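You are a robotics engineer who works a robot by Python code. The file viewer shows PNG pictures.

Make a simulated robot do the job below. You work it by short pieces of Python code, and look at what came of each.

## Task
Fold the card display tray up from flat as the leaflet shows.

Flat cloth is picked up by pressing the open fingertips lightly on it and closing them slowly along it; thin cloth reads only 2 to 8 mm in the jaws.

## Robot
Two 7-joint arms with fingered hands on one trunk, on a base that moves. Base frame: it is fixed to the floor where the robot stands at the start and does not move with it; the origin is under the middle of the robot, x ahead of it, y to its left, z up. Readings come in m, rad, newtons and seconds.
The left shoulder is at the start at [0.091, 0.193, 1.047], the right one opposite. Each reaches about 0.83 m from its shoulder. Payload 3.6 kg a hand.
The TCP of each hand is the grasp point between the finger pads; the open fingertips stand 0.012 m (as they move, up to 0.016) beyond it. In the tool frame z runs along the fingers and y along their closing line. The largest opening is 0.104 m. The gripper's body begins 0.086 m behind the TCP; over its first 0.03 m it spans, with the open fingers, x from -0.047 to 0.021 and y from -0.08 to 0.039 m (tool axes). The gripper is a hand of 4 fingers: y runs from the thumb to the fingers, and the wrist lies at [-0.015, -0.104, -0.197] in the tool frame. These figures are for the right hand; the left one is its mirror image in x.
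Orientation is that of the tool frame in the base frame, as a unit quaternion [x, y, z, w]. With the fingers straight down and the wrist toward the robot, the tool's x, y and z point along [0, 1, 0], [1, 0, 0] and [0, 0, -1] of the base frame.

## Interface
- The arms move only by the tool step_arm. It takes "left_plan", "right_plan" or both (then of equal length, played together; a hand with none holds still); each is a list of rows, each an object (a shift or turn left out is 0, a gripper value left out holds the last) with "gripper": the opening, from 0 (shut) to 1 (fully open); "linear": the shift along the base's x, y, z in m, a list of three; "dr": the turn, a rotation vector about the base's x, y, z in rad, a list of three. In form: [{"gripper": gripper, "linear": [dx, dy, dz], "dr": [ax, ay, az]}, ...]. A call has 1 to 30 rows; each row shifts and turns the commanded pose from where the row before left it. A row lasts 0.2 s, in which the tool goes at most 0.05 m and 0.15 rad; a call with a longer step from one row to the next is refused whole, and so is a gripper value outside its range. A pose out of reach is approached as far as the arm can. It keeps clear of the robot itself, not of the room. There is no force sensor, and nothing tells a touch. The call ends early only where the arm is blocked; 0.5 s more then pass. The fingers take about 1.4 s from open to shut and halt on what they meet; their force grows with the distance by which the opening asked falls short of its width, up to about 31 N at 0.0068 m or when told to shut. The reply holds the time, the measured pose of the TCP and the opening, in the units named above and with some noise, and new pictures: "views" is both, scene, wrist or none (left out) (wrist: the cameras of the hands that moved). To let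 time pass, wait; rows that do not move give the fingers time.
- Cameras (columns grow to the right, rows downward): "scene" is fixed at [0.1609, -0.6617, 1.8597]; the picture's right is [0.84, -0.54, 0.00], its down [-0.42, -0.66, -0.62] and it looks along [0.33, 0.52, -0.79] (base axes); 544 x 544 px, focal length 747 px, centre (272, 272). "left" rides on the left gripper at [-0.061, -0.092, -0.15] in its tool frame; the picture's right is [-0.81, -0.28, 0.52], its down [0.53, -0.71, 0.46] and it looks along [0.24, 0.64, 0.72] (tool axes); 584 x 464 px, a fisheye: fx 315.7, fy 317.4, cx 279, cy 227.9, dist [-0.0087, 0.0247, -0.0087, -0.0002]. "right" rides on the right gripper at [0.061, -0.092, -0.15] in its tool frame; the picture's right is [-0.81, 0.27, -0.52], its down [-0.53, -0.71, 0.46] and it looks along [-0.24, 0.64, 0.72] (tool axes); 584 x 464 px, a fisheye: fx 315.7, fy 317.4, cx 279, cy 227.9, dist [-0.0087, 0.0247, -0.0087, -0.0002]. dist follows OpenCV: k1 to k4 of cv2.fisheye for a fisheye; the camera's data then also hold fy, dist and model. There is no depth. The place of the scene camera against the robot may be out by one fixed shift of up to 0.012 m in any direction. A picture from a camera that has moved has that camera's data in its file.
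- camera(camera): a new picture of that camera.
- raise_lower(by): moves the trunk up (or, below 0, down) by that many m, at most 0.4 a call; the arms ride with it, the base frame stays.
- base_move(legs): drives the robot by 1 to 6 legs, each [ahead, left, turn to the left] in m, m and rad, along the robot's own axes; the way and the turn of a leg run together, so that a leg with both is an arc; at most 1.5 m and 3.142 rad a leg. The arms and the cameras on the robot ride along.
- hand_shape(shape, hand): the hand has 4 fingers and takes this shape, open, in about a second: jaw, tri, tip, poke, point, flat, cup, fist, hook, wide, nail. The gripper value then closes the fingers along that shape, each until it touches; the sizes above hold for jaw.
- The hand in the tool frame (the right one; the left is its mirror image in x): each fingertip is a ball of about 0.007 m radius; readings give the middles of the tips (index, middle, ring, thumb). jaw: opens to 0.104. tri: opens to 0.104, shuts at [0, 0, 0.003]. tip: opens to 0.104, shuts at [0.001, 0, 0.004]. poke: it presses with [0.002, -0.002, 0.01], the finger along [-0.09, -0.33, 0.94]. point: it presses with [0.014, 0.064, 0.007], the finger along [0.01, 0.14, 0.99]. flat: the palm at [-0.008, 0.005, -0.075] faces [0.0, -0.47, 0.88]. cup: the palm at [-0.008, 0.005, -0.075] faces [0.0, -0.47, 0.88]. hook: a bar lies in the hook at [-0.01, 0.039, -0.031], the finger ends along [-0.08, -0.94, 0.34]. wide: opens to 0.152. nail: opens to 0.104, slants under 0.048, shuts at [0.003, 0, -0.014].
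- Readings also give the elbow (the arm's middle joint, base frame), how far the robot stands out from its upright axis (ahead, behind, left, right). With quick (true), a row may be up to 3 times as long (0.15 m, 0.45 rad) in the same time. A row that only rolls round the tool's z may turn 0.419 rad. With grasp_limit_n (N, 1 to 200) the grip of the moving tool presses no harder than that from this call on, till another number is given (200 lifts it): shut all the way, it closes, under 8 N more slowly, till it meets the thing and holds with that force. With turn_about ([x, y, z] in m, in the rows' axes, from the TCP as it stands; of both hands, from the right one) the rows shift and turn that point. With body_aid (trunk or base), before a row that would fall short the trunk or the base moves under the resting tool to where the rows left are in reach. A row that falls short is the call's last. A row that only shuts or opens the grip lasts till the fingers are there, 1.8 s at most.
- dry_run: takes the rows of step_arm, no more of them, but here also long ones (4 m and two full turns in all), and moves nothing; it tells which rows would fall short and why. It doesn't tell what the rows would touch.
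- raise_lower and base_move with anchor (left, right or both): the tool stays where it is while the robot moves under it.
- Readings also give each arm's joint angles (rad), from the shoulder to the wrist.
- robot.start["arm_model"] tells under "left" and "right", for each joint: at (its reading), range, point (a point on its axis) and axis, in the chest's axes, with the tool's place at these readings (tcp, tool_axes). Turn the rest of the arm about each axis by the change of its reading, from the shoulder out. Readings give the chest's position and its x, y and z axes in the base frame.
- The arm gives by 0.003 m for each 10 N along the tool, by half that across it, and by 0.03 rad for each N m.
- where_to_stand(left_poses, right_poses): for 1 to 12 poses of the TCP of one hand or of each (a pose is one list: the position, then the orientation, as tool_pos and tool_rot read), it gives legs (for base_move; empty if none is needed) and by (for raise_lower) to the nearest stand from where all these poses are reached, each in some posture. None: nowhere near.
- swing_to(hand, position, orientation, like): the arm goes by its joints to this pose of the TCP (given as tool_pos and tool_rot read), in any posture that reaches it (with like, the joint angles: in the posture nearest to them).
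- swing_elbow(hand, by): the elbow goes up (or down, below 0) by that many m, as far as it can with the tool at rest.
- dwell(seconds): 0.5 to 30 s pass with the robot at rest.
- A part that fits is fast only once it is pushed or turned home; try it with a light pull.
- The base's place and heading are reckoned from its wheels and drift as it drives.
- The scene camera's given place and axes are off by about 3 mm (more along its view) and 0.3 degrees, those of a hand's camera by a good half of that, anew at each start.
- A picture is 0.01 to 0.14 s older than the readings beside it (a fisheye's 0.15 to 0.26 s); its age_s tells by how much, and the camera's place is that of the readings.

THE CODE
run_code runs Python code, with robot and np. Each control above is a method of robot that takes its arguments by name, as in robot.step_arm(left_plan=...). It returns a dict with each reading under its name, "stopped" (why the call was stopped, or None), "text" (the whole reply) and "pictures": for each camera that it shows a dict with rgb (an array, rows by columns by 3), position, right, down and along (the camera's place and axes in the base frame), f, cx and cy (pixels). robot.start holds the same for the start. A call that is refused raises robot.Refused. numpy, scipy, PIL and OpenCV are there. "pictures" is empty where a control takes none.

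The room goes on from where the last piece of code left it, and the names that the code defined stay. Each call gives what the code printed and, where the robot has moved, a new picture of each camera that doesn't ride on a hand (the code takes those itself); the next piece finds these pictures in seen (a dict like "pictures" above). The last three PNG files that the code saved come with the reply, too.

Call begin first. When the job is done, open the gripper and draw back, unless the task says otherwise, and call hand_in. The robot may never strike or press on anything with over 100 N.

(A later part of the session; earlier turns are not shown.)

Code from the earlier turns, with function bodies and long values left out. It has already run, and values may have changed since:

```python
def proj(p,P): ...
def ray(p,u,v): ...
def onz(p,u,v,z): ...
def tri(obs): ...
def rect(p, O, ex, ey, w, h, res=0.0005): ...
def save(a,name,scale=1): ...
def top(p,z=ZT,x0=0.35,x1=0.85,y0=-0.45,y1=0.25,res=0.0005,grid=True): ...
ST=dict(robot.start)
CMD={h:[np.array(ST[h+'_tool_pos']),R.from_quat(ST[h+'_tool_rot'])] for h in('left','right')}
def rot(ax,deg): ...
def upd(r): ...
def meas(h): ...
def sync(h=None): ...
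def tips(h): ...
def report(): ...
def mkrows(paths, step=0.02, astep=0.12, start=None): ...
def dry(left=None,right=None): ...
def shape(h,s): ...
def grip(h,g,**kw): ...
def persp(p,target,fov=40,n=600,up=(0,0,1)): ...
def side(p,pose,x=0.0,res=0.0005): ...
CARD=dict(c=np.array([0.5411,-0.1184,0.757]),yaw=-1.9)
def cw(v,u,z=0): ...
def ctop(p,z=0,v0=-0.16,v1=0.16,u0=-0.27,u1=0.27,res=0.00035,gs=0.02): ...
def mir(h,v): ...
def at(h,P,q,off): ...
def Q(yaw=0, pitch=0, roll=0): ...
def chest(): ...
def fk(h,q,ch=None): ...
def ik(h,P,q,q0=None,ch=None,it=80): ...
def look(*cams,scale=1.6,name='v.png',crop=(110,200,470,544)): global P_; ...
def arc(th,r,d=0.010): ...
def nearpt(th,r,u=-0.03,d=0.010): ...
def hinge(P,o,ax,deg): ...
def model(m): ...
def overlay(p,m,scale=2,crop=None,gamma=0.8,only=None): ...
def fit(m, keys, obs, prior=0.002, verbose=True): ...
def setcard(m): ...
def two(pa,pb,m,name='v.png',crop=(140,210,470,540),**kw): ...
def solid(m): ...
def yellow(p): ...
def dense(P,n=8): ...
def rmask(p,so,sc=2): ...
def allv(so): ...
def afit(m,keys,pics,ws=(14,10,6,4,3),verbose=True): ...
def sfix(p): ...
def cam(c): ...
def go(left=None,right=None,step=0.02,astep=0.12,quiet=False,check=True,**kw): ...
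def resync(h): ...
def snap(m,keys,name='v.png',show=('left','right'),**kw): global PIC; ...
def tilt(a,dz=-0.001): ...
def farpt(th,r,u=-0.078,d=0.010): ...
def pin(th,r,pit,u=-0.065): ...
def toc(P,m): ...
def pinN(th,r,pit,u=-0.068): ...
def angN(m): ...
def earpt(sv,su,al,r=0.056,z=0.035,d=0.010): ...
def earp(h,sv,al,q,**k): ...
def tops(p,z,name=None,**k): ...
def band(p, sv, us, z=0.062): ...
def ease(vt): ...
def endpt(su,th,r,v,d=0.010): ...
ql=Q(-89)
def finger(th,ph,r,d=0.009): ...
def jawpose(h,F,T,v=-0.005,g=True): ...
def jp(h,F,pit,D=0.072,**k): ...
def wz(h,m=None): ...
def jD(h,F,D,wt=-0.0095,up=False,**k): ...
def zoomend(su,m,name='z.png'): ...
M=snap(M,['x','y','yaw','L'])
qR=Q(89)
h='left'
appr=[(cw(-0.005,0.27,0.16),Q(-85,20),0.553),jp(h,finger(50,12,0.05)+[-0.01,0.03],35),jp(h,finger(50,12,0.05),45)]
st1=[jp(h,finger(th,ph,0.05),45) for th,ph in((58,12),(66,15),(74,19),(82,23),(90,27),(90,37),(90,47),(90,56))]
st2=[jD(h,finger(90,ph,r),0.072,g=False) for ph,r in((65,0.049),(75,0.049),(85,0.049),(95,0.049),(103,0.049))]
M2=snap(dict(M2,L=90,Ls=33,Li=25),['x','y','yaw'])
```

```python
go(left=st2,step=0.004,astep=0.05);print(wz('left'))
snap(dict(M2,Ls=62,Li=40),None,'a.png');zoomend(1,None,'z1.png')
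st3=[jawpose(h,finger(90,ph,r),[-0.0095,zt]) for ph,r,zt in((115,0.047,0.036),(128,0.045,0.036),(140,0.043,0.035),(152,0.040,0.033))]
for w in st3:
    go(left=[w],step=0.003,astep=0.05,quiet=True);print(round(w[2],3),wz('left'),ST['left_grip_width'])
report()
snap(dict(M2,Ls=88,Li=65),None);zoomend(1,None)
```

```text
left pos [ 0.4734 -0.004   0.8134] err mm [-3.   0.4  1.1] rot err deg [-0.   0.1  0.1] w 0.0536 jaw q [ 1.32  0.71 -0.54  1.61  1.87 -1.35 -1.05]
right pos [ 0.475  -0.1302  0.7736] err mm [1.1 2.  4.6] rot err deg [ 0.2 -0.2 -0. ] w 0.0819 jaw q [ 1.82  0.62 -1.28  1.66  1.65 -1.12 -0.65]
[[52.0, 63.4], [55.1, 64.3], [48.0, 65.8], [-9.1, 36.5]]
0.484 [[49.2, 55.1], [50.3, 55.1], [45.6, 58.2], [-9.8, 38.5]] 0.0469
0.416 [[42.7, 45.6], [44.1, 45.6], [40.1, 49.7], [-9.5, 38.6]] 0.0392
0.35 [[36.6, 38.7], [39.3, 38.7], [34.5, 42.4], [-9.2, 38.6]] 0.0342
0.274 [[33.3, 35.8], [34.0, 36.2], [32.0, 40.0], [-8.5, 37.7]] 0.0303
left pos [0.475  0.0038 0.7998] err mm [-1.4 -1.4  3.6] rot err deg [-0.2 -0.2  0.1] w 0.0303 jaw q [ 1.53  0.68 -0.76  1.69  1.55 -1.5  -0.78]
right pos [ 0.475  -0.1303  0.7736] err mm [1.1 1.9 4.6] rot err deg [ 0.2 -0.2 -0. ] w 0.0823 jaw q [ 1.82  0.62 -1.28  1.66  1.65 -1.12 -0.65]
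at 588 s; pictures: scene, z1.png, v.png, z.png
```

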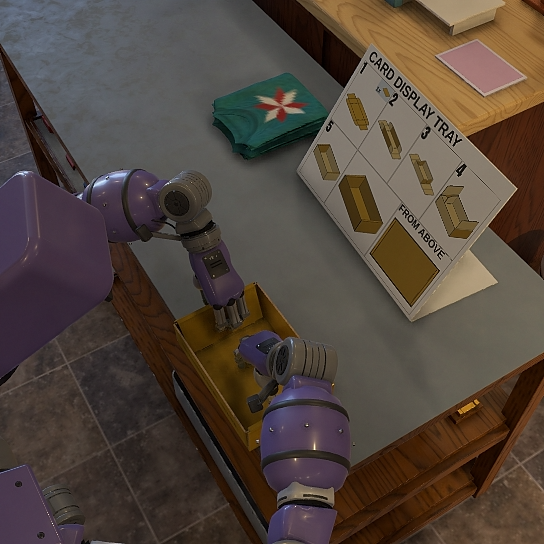

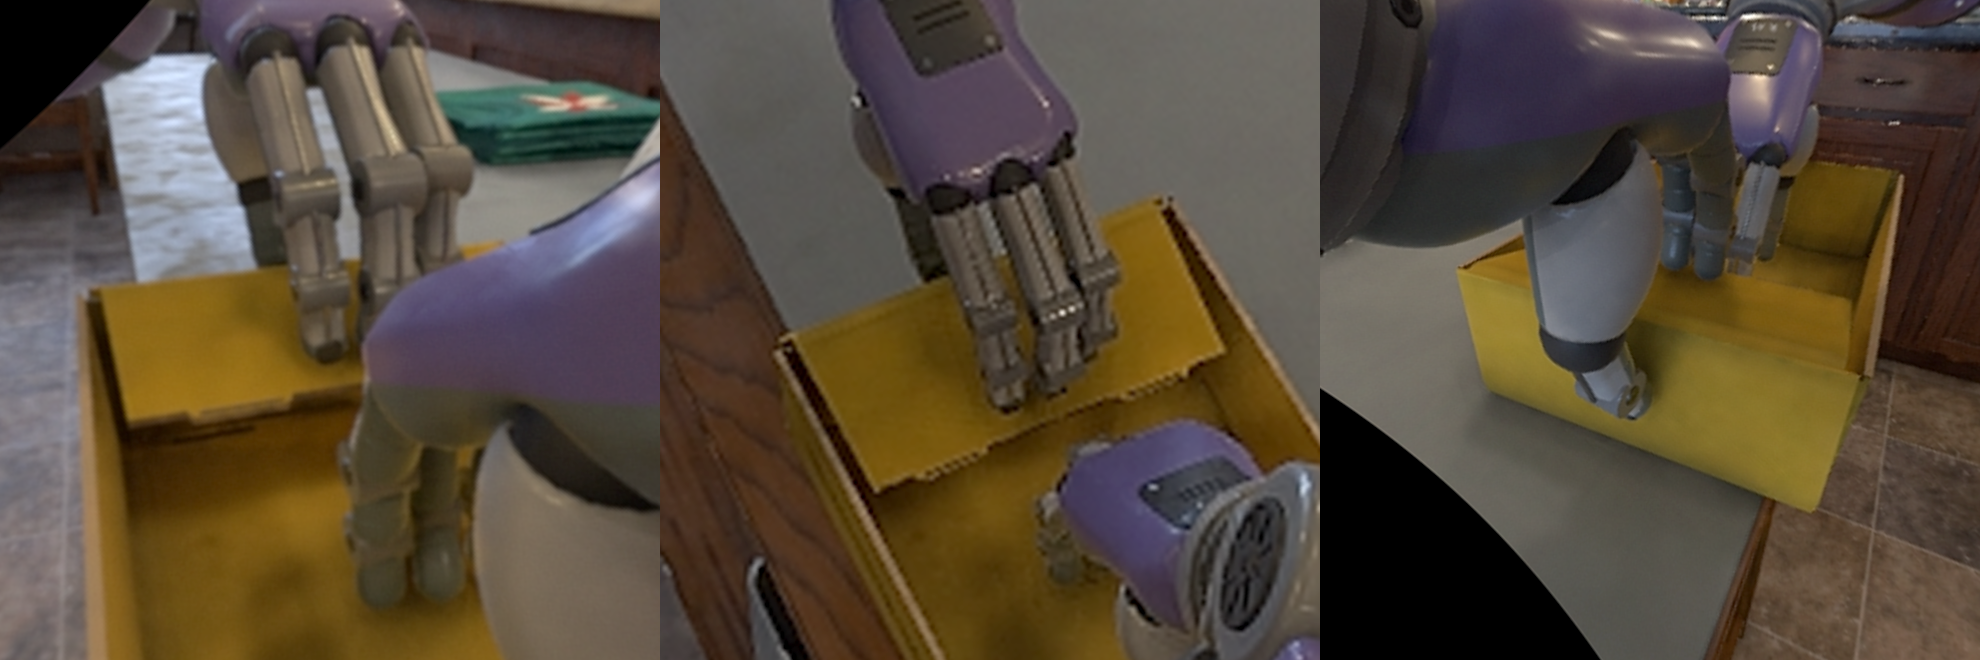

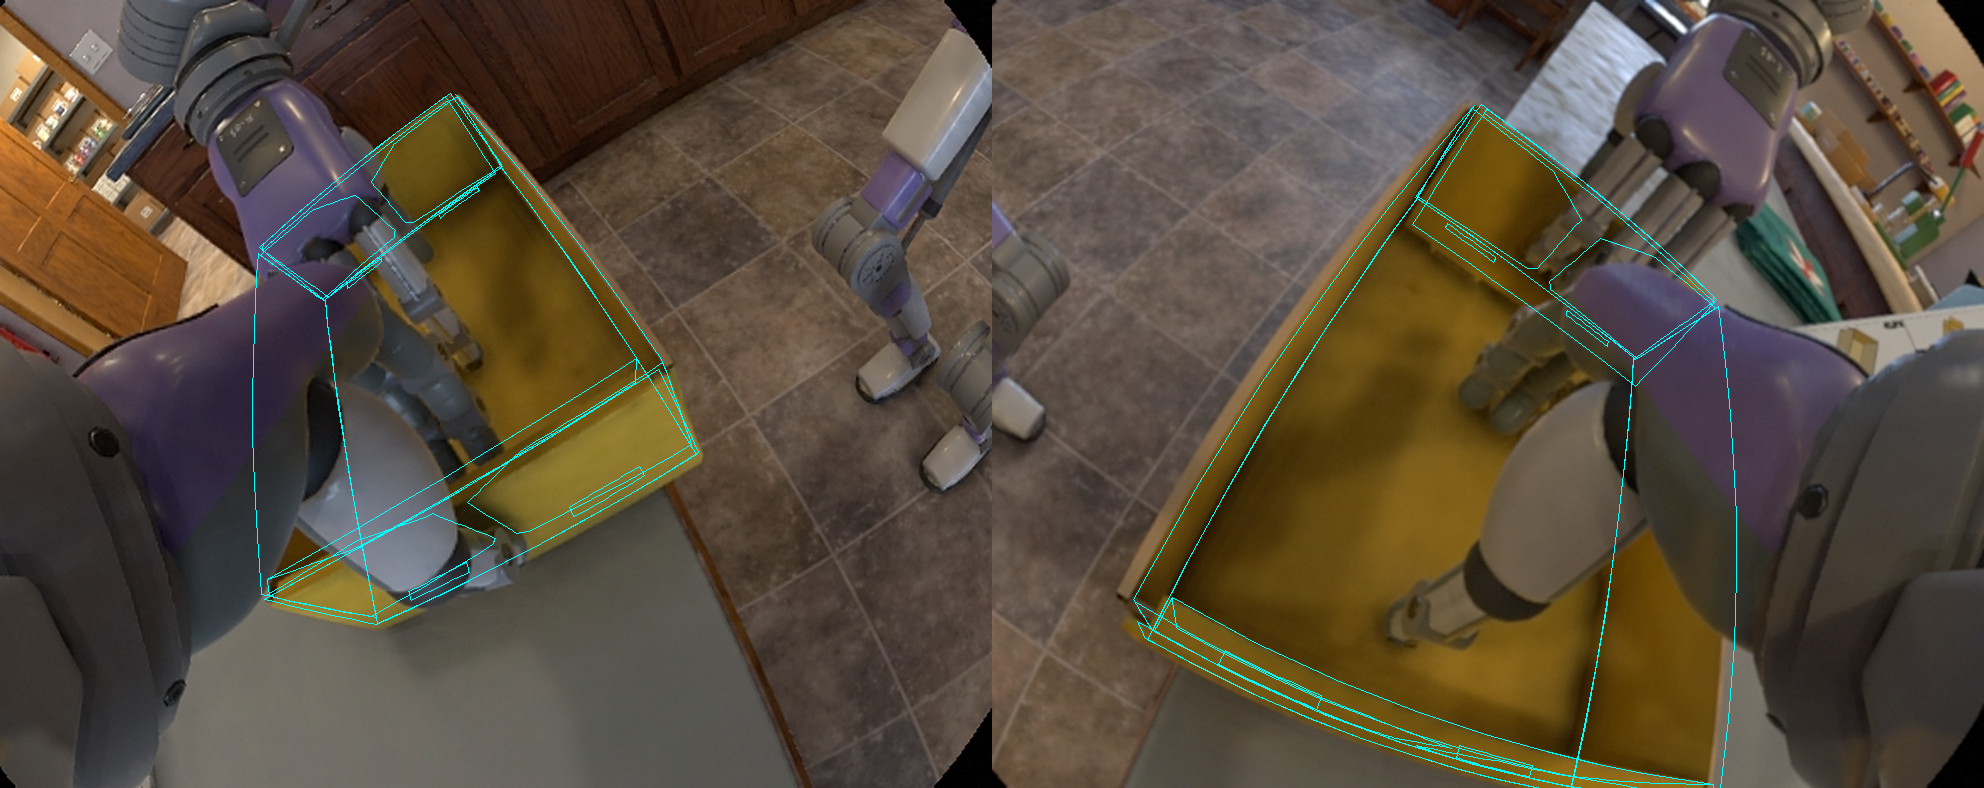

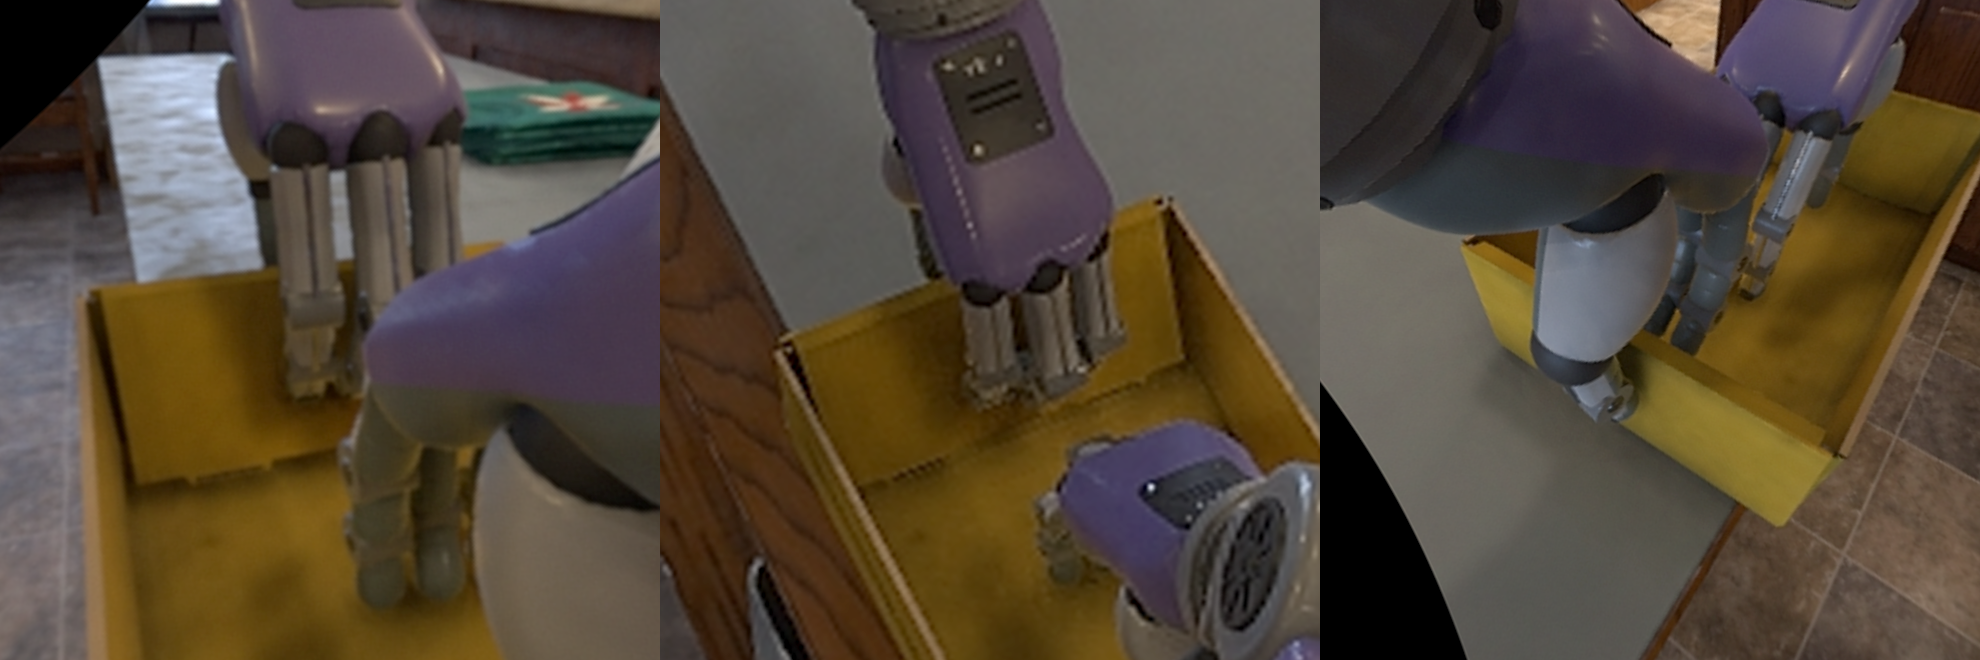

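```python
for F,T in(([0.025,0.033],[-0.009,0.034]),([0.020,0.032],[-0.009,0.033])):
    w=jawpose(h,F,T);go(left=[w],step=0.002,astep=0.05,quiet=True);upd(robot.dwell(seconds=0.5));print(round(w[2],3),wz('left'),ST['left_grip_width'])
w=jawpose(h,[0.016,0.032],[-0.009,0.032]);go(left=[w[:2]+(0.06,)],step=0.001,quiet=True);upd(robot.dwell(seconds=0.8));print(wz('left'),ST['left_grip_width'])
report()
snap(dict(M2,Ls=90,Li=90),None,'a.png');zoomend(1,None,'z1.png')
```

```text
0.188 [[23.9, 35.3], [24.7, 34.2], [24.5, 39.2], [-7.8, 37.3]] 0.0187
0.14 [[21.3, 34.7], [23.1, 34.9], [22.1, 38.5], [-7.9, 37.6]] 0.0164
[[19.3, 36.3], [20.6, 37.4], [19.3, 41.2], [-7.4, 38.5]] 0.0136
left pos [0.475  0.0107 0.8004] err mm [-1.3 -3.1  4.9] rot err deg [-0.3 -0.1 -0.2] w 0.0136 jaw q [ 1.52  0.7  -0.74  1.69  1.57 -1.5  -0.81]
right pos [ 0.4749 -0.1306  0.7735] err mm [1.  1.6 4.5] rot err deg [ 0.2 -0.2 -0. ] w 0.0824 jaw q [ 1.82  0.62 -1.28  1.66  1.65 -1.12 -0.65]
at 594 s; pictures: scene, a.png, z1.png
```

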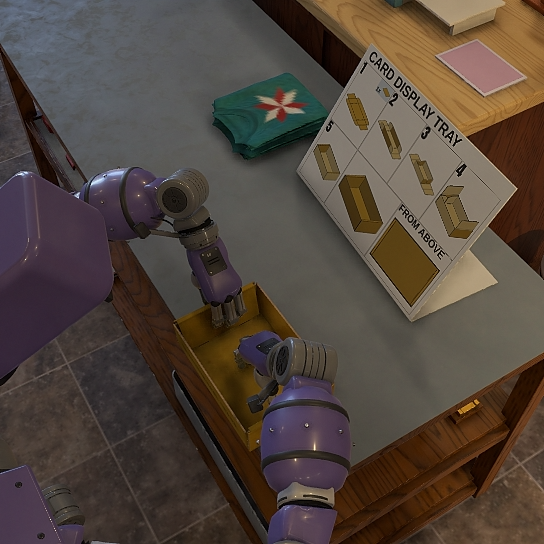

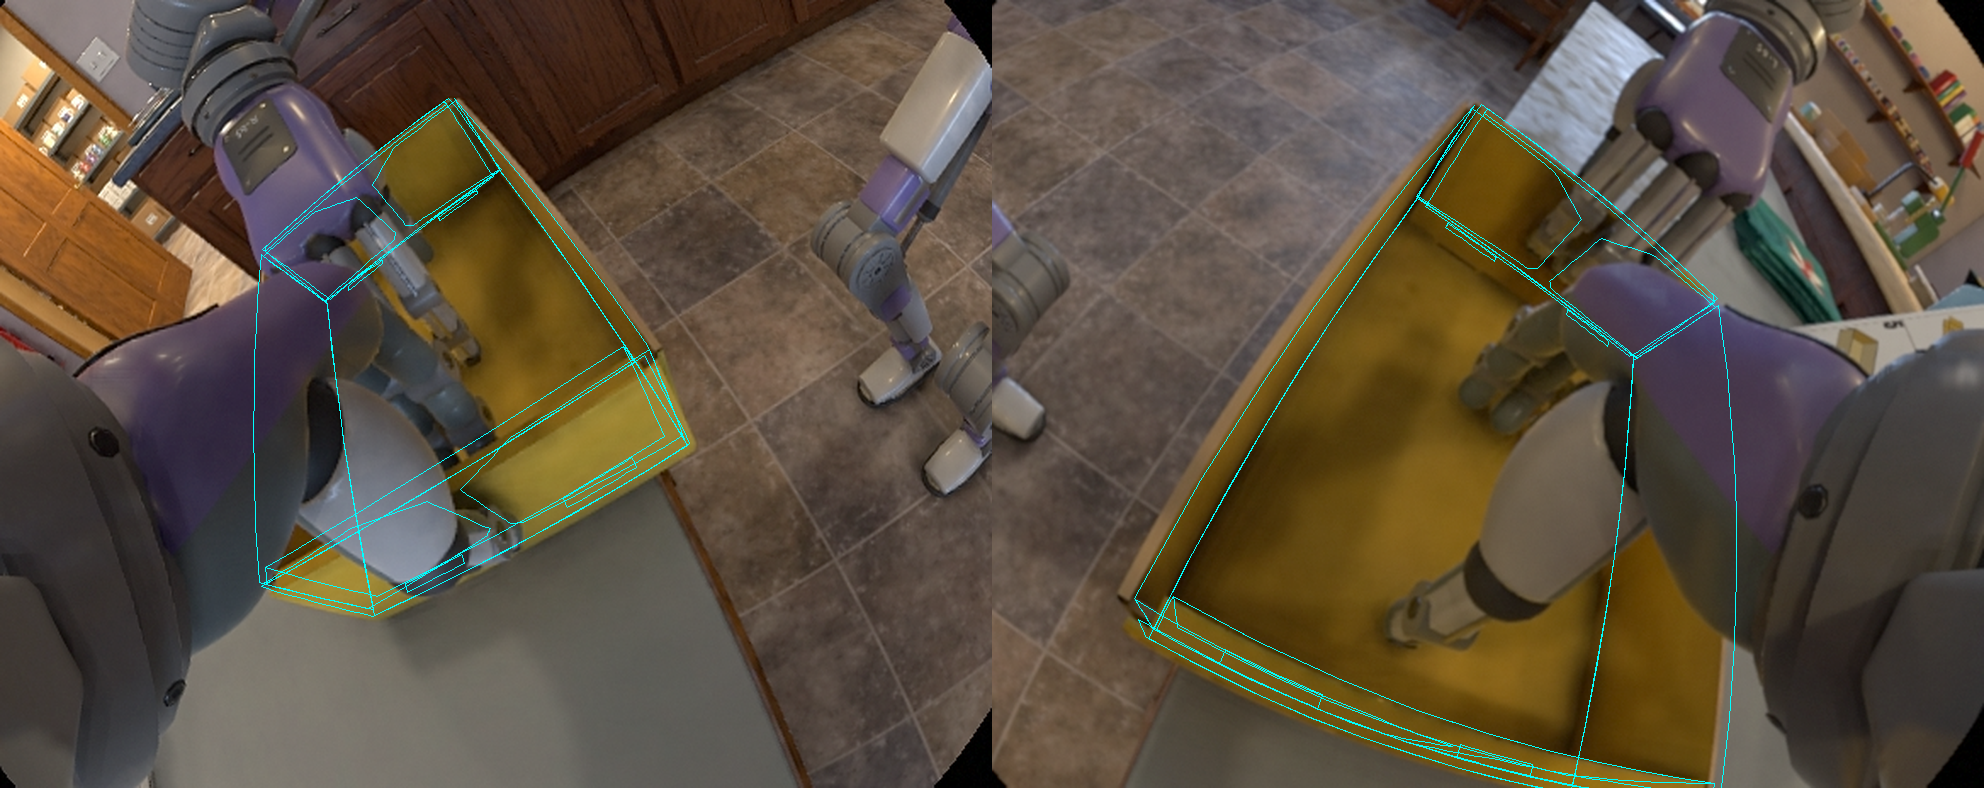

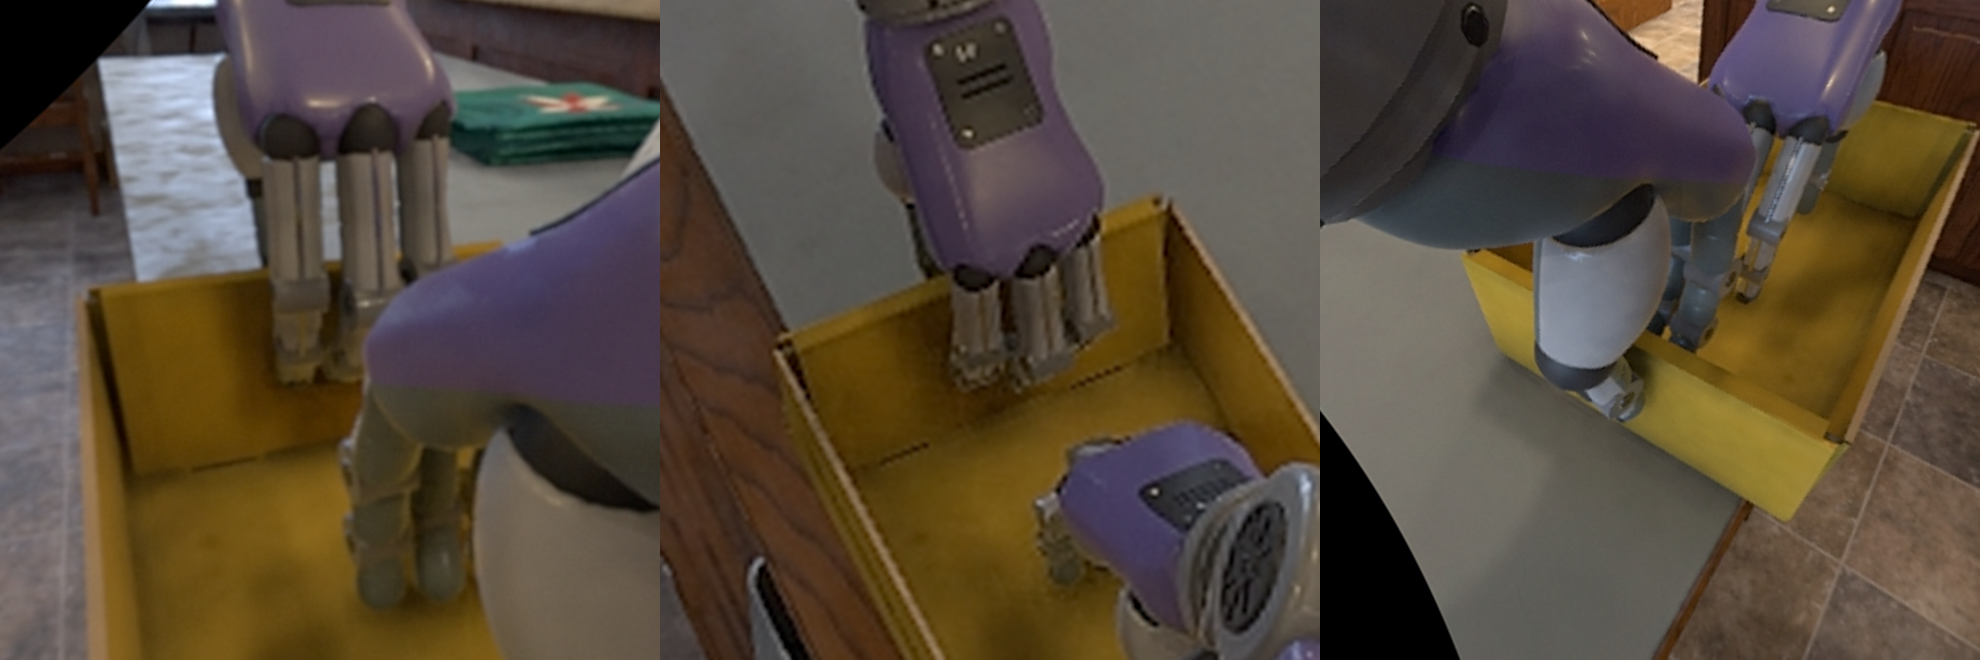

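```python
report()
print(h, CMD)
print(wz('left'))
```

```text
left pos [0.475  0.0107 0.8004] err mm [-1.3 -3.1  4.9] rot err deg [-0.3 -0.1 -0.2] w 0.0136 jaw q [ 1.52  0.7  -0.74  1.69  1.57 -1.5  -0.81]
right pos [ 0.4749 -0.1306  0.7735] err mm [1.  1.6 4.5] rot err deg [ 0.2 -0.2 -0. ] w 0.0824 jaw q [ 1.82  0.62 -1.28  1.66  1.65 -1.12 -0.65]
left {'left': [array([0.47633923, 0.01377886, 0.7955    ]), Rotation.from_matrix(array([[ 9.99991830e-01,  4.04217154e-03,  3.40890029e-20],
                            [ 4.04217154e-03, -9.99991830e-01, -1.01610552e-17],
                            [-6.98400391e-21,  1.01611100e-17, -1.00000000e+00]]))], 'right': [array([ 0.47392941, -0.13223208,  0.769     ]), Rotation.from_matrix(array([[-0.99991007,  0.01341071,  0.        ],
                            [ 0.01341071,  0.99991007,  0.        ],
                            [ 0.        ,  0.        , -1.        ]]))]}
[[19.3, 36.3], [20.6, 37.4], [19.3, 41.2], [-7.4, 38.5]]
at 594 s; pictures: none, as the robot has not moved
```

```python
snap(M,None,'v.png')
zoomend(+1,M,'z.png') if False else zoomend(+1,None,'z.png')
```

```text
at 594 s; pictures: scene, v.png, z.png
```

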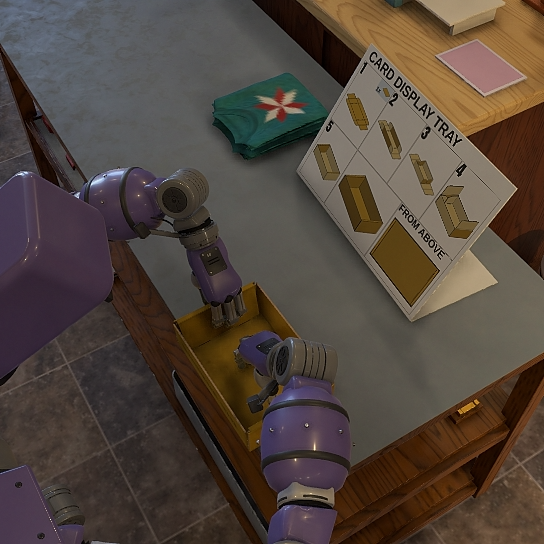

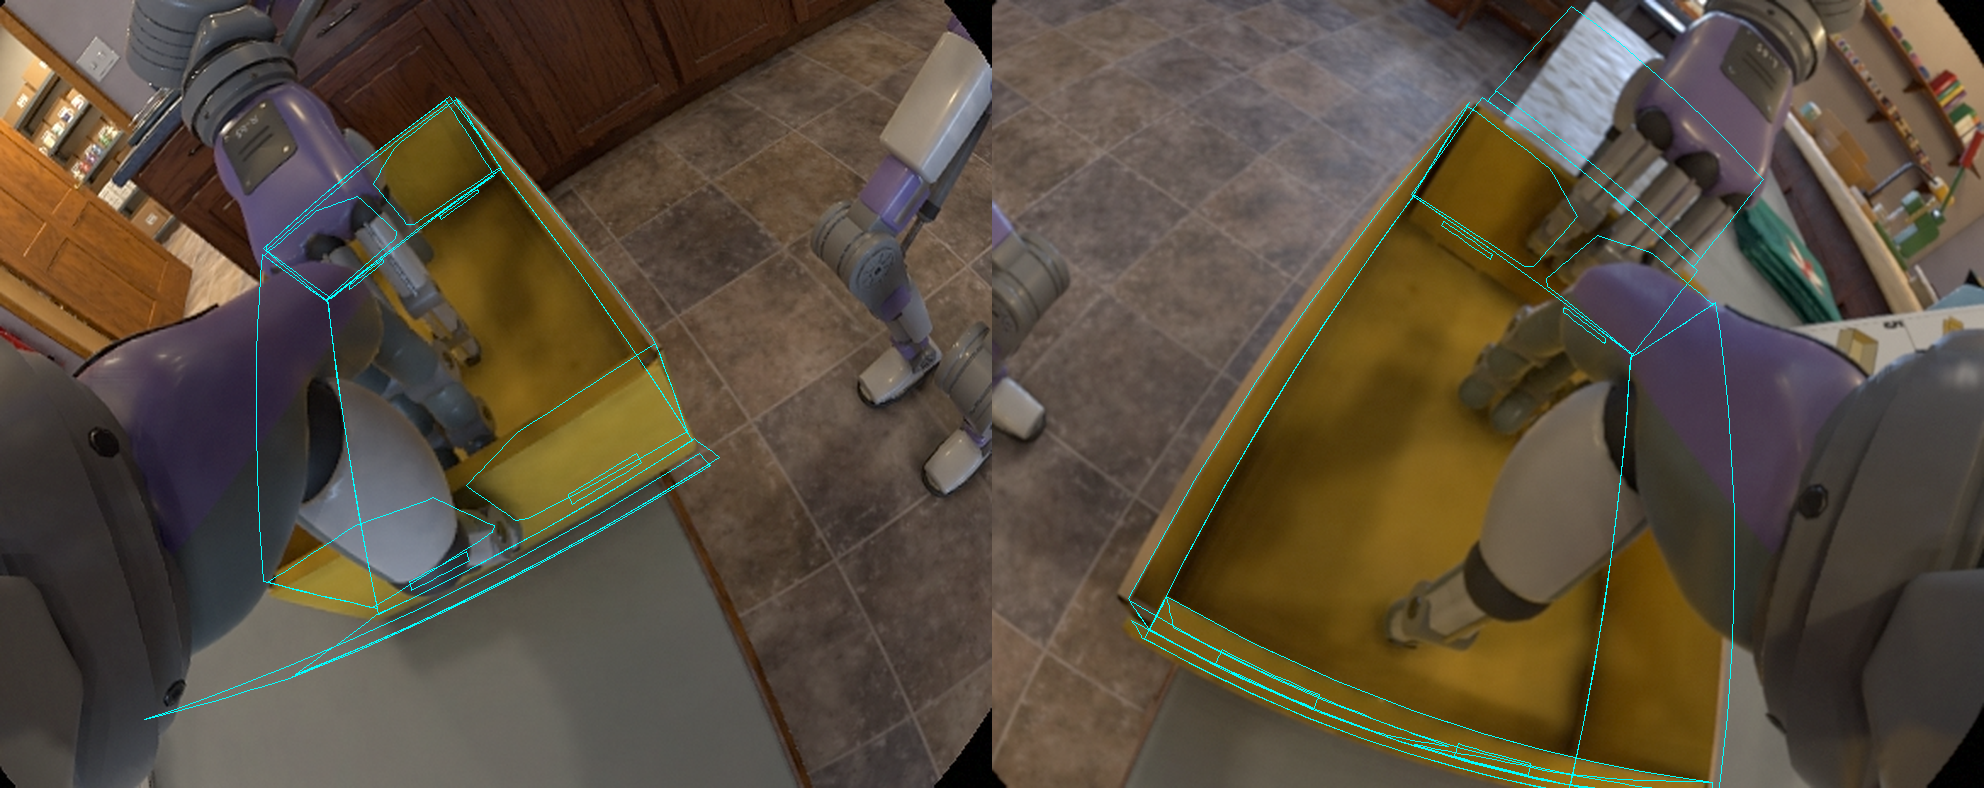

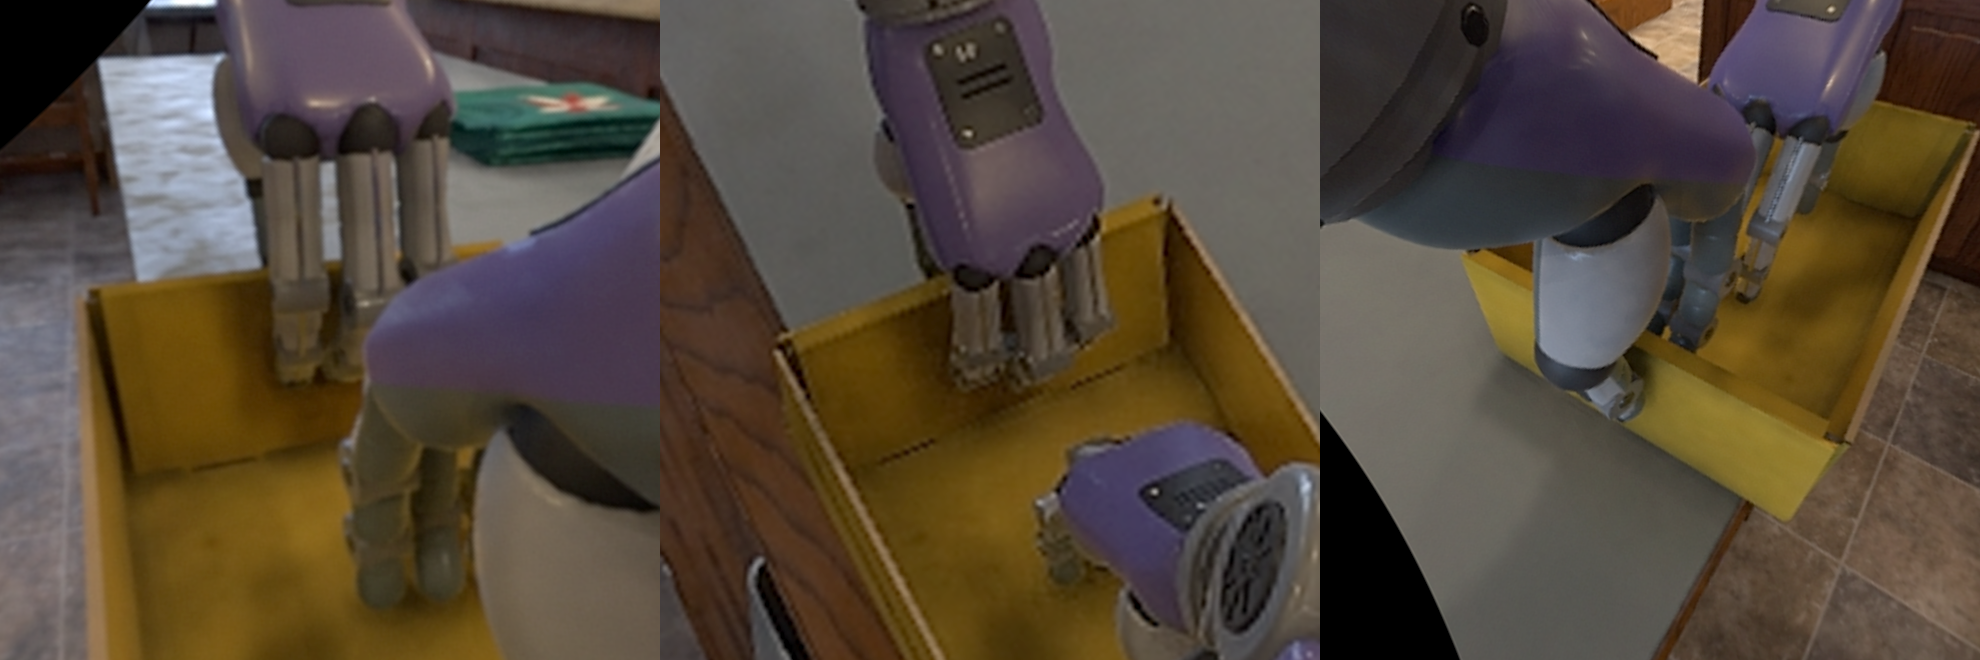

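```python
p,q=CMD['left']
go(left=[(p+np.array([0,-0.001,0.005]),q)],step=0.003)
print(wz('left'))
grip('left',0.0)
upd(robot.dwell(seconds=0.6));report();print(wz('left'))
snap(M,None,'v.png');zoomend(+1,None,'z.png')
```

```text
left pos [0.4758 0.0116 0.8007] err mm [-0.5 -1.2  0.2] rot err deg [-0.1 -0.  -0. ] w 0.0128 jaw q [ 1.52  0.7  -0.74  1.69  1.57 -1.5  -0.81]
right pos [ 0.4751 -0.1305  0.7735] err mm [1.2 1.7 4.5] rot err deg [ 0.2 -0.2 -0. ] w 0.0823 jaw q [ 1.82  0.62 -1.28  1.66  1.65 -1.12 -0.65]
[[17.7, 37.5], [17.1, 37.4], [17.5, 41.8], [-6.8, 39.0]]
left w 0.0094 [[-0.0058, 0.0073, 0.0013], [0.0106, 0.0094, 0.0018], [0.0272, 0.0097, -0.003], [-0.0002, -0.0098, 0.0014]]
left pos [0.4749 0.0132 0.7997] err mm [-1.4  0.4 -0.8] rot err deg [ 0.  0. -0.] w 0.0086 jaw q [ 1.52  0.7  -0.74  1.69  1.57 -1.5  -0.81]
right pos [ 0.4753 -0.1305  0.7734] err mm [1.4 1.7 4.4] rot err deg [ 0.3 -0.1 -0. ] w 0.0822 jaw q [ 1.82  0.62 -1.28  1.66  1.65 -1.12 -0.65]
[[12.0, 38.3], [13.5, 37.9], [13.8, 42.7], [-5.7, 38.3]]
at 597 s; pictures: scene, v.png, z.png
```

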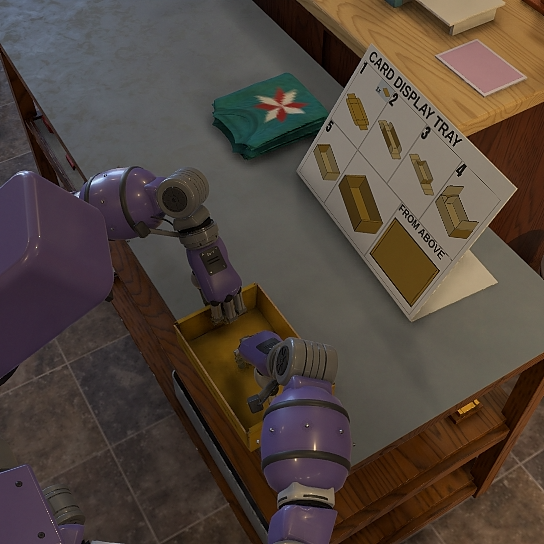

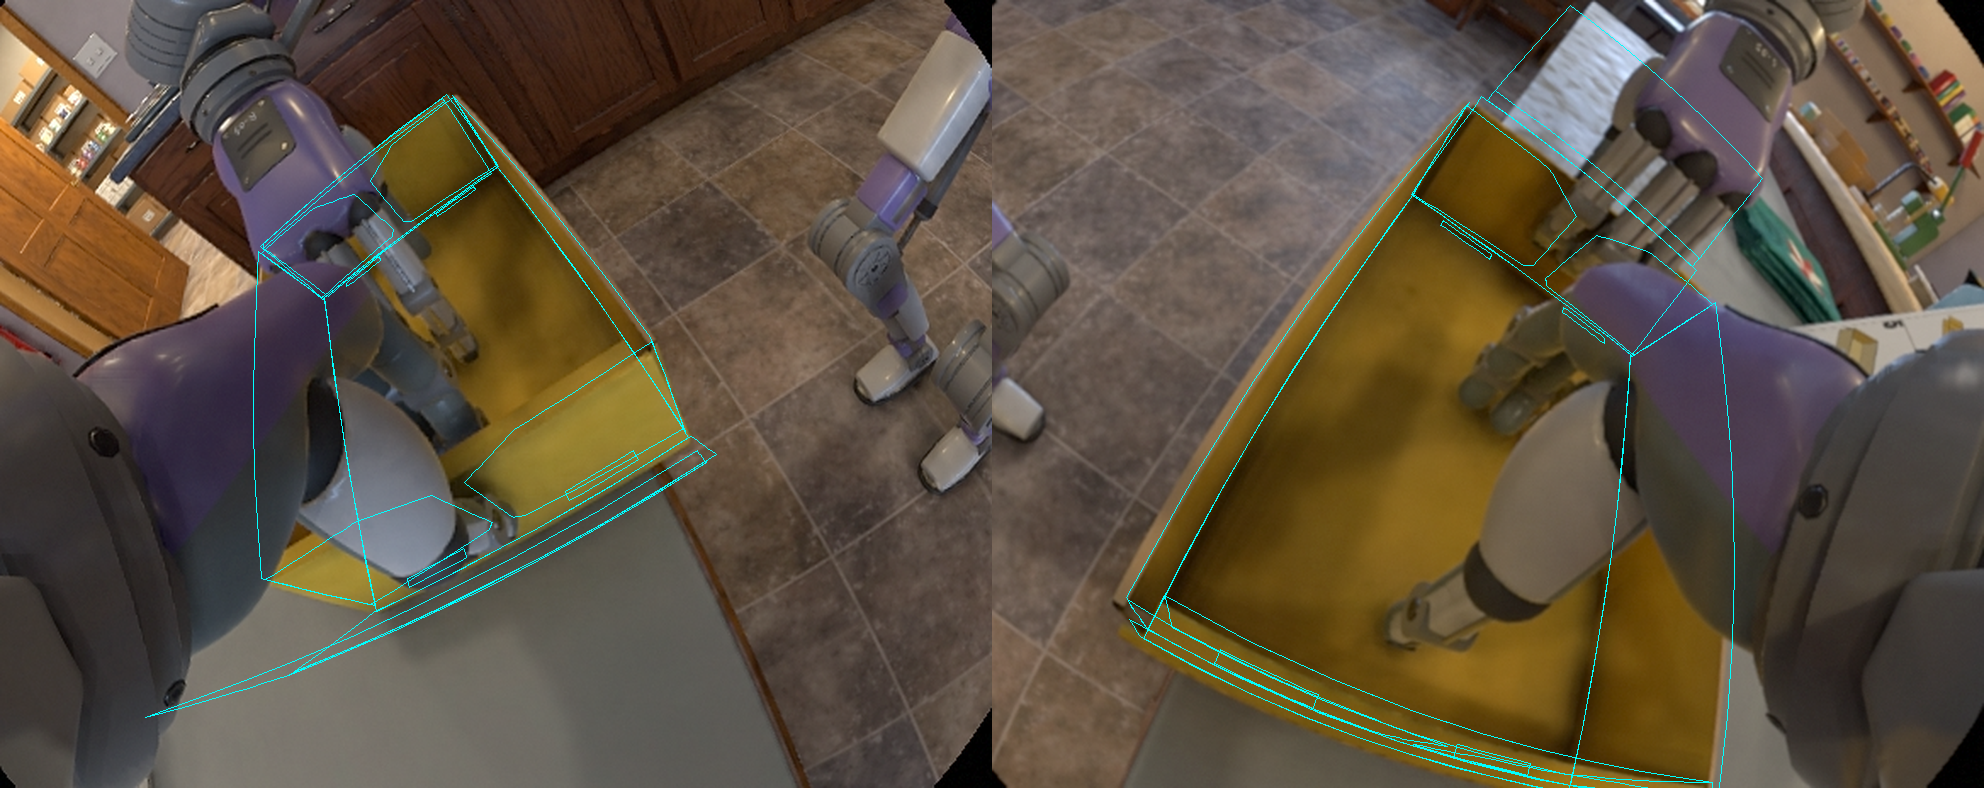

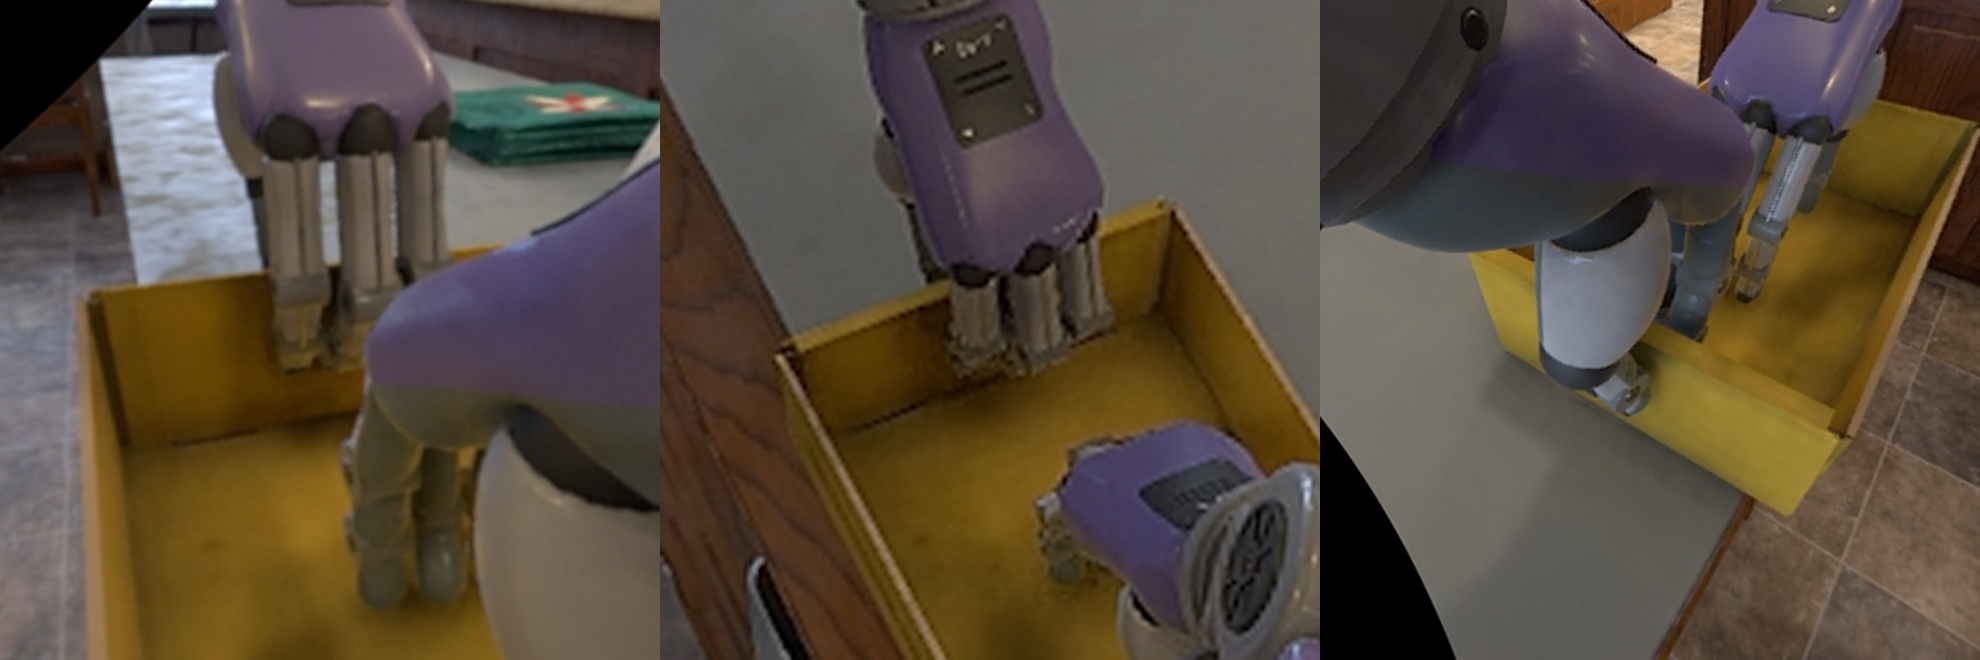

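```python
p,q=CMD['left']
go(left=[(p+np.array([0,0,-0.002]),q)],step=0.002)
for g in (0.08,0.14,0.2,0.3,0.42):
    grip('left',g)
upd(robot.dwell(seconds=1.0));report();print(wz('left'))
snap(M,None,'v.png');zoomend(+1,None,'z.png')
```

```text
left pos [0.475  0.013  0.7996] err mm [-1.3  0.2  1.1] rot err deg [ 0.1  0.1 -0.2] w 0.0085 jaw q [ 1.52  0.7  -0.74  1.68  1.57 -1.5  -0.81]
right pos [ 0.4752 -0.1305  0.7734] err mm [1.3 1.7 4.4] rot err deg [ 0.3 -0.1 -0. ] w 0.0822 jaw q [ 1.81  0.62 -1.28  1.66  1.65 -1.12 -0.65]
left w 0.0117 [[-0.006, 0.0091, 0.0029], [0.0115, 0.0084, 0.003], [0.0282, 0.009, -0.0016], [-0.0006, -0.0135, 0.0026]]
left w 0.0129 [[-0.0062, 0.0108, 0.003], [0.0111, 0.0101, 0.003], [0.0272, 0.0108, -0.0009], [0.0, -0.0152, 0.0031]]
left w 0.0188 [[-0.0064, 0.0174, 0.0051], [0.0098, 0.0171, 0.0039], [0.0277, 0.0168, 0.0], [-0.0004, -0.0188, 0.0025]]
left w 0.0309 [[-0.0054, 0.0234, 0.0042], [0.0107, 0.0225, 0.0044], [0.0282, 0.023, -0.0005], [-0.0003, -0.023, 0.003]]
left w 0.043 [[-0.0062, 0.0291, 0.0044], [0.0114, 0.0294, 0.0045], [0.0279, 0.0292, 0.0015], [0.0009, -0.0297, 0.003]]
left pos [0.4751 0.0129 0.799 ] err mm [-1.2  0.1  0.5] rot err deg [-0.1 -0.  -0. ] w 0.043 jaw q [ 1.52  0.7  -0.74  1.69  1.57 -1.5  -0.81]
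right pos [ 0.4752 -0.1307  0.7734] err mm [1.3 1.5 4.4] rot err deg [ 0.3 -0.3 -0.1] w 0.082 jaw q [ 1.82  0.62 -1.28  1.66  1.65 -1.12 -0.65]
[[33.5, 34.7], [33.8, 34.6], [33.6, 37.6], [-25.3, 35.9]]
at 603 s; pictures: scene, v.png, z.png
```

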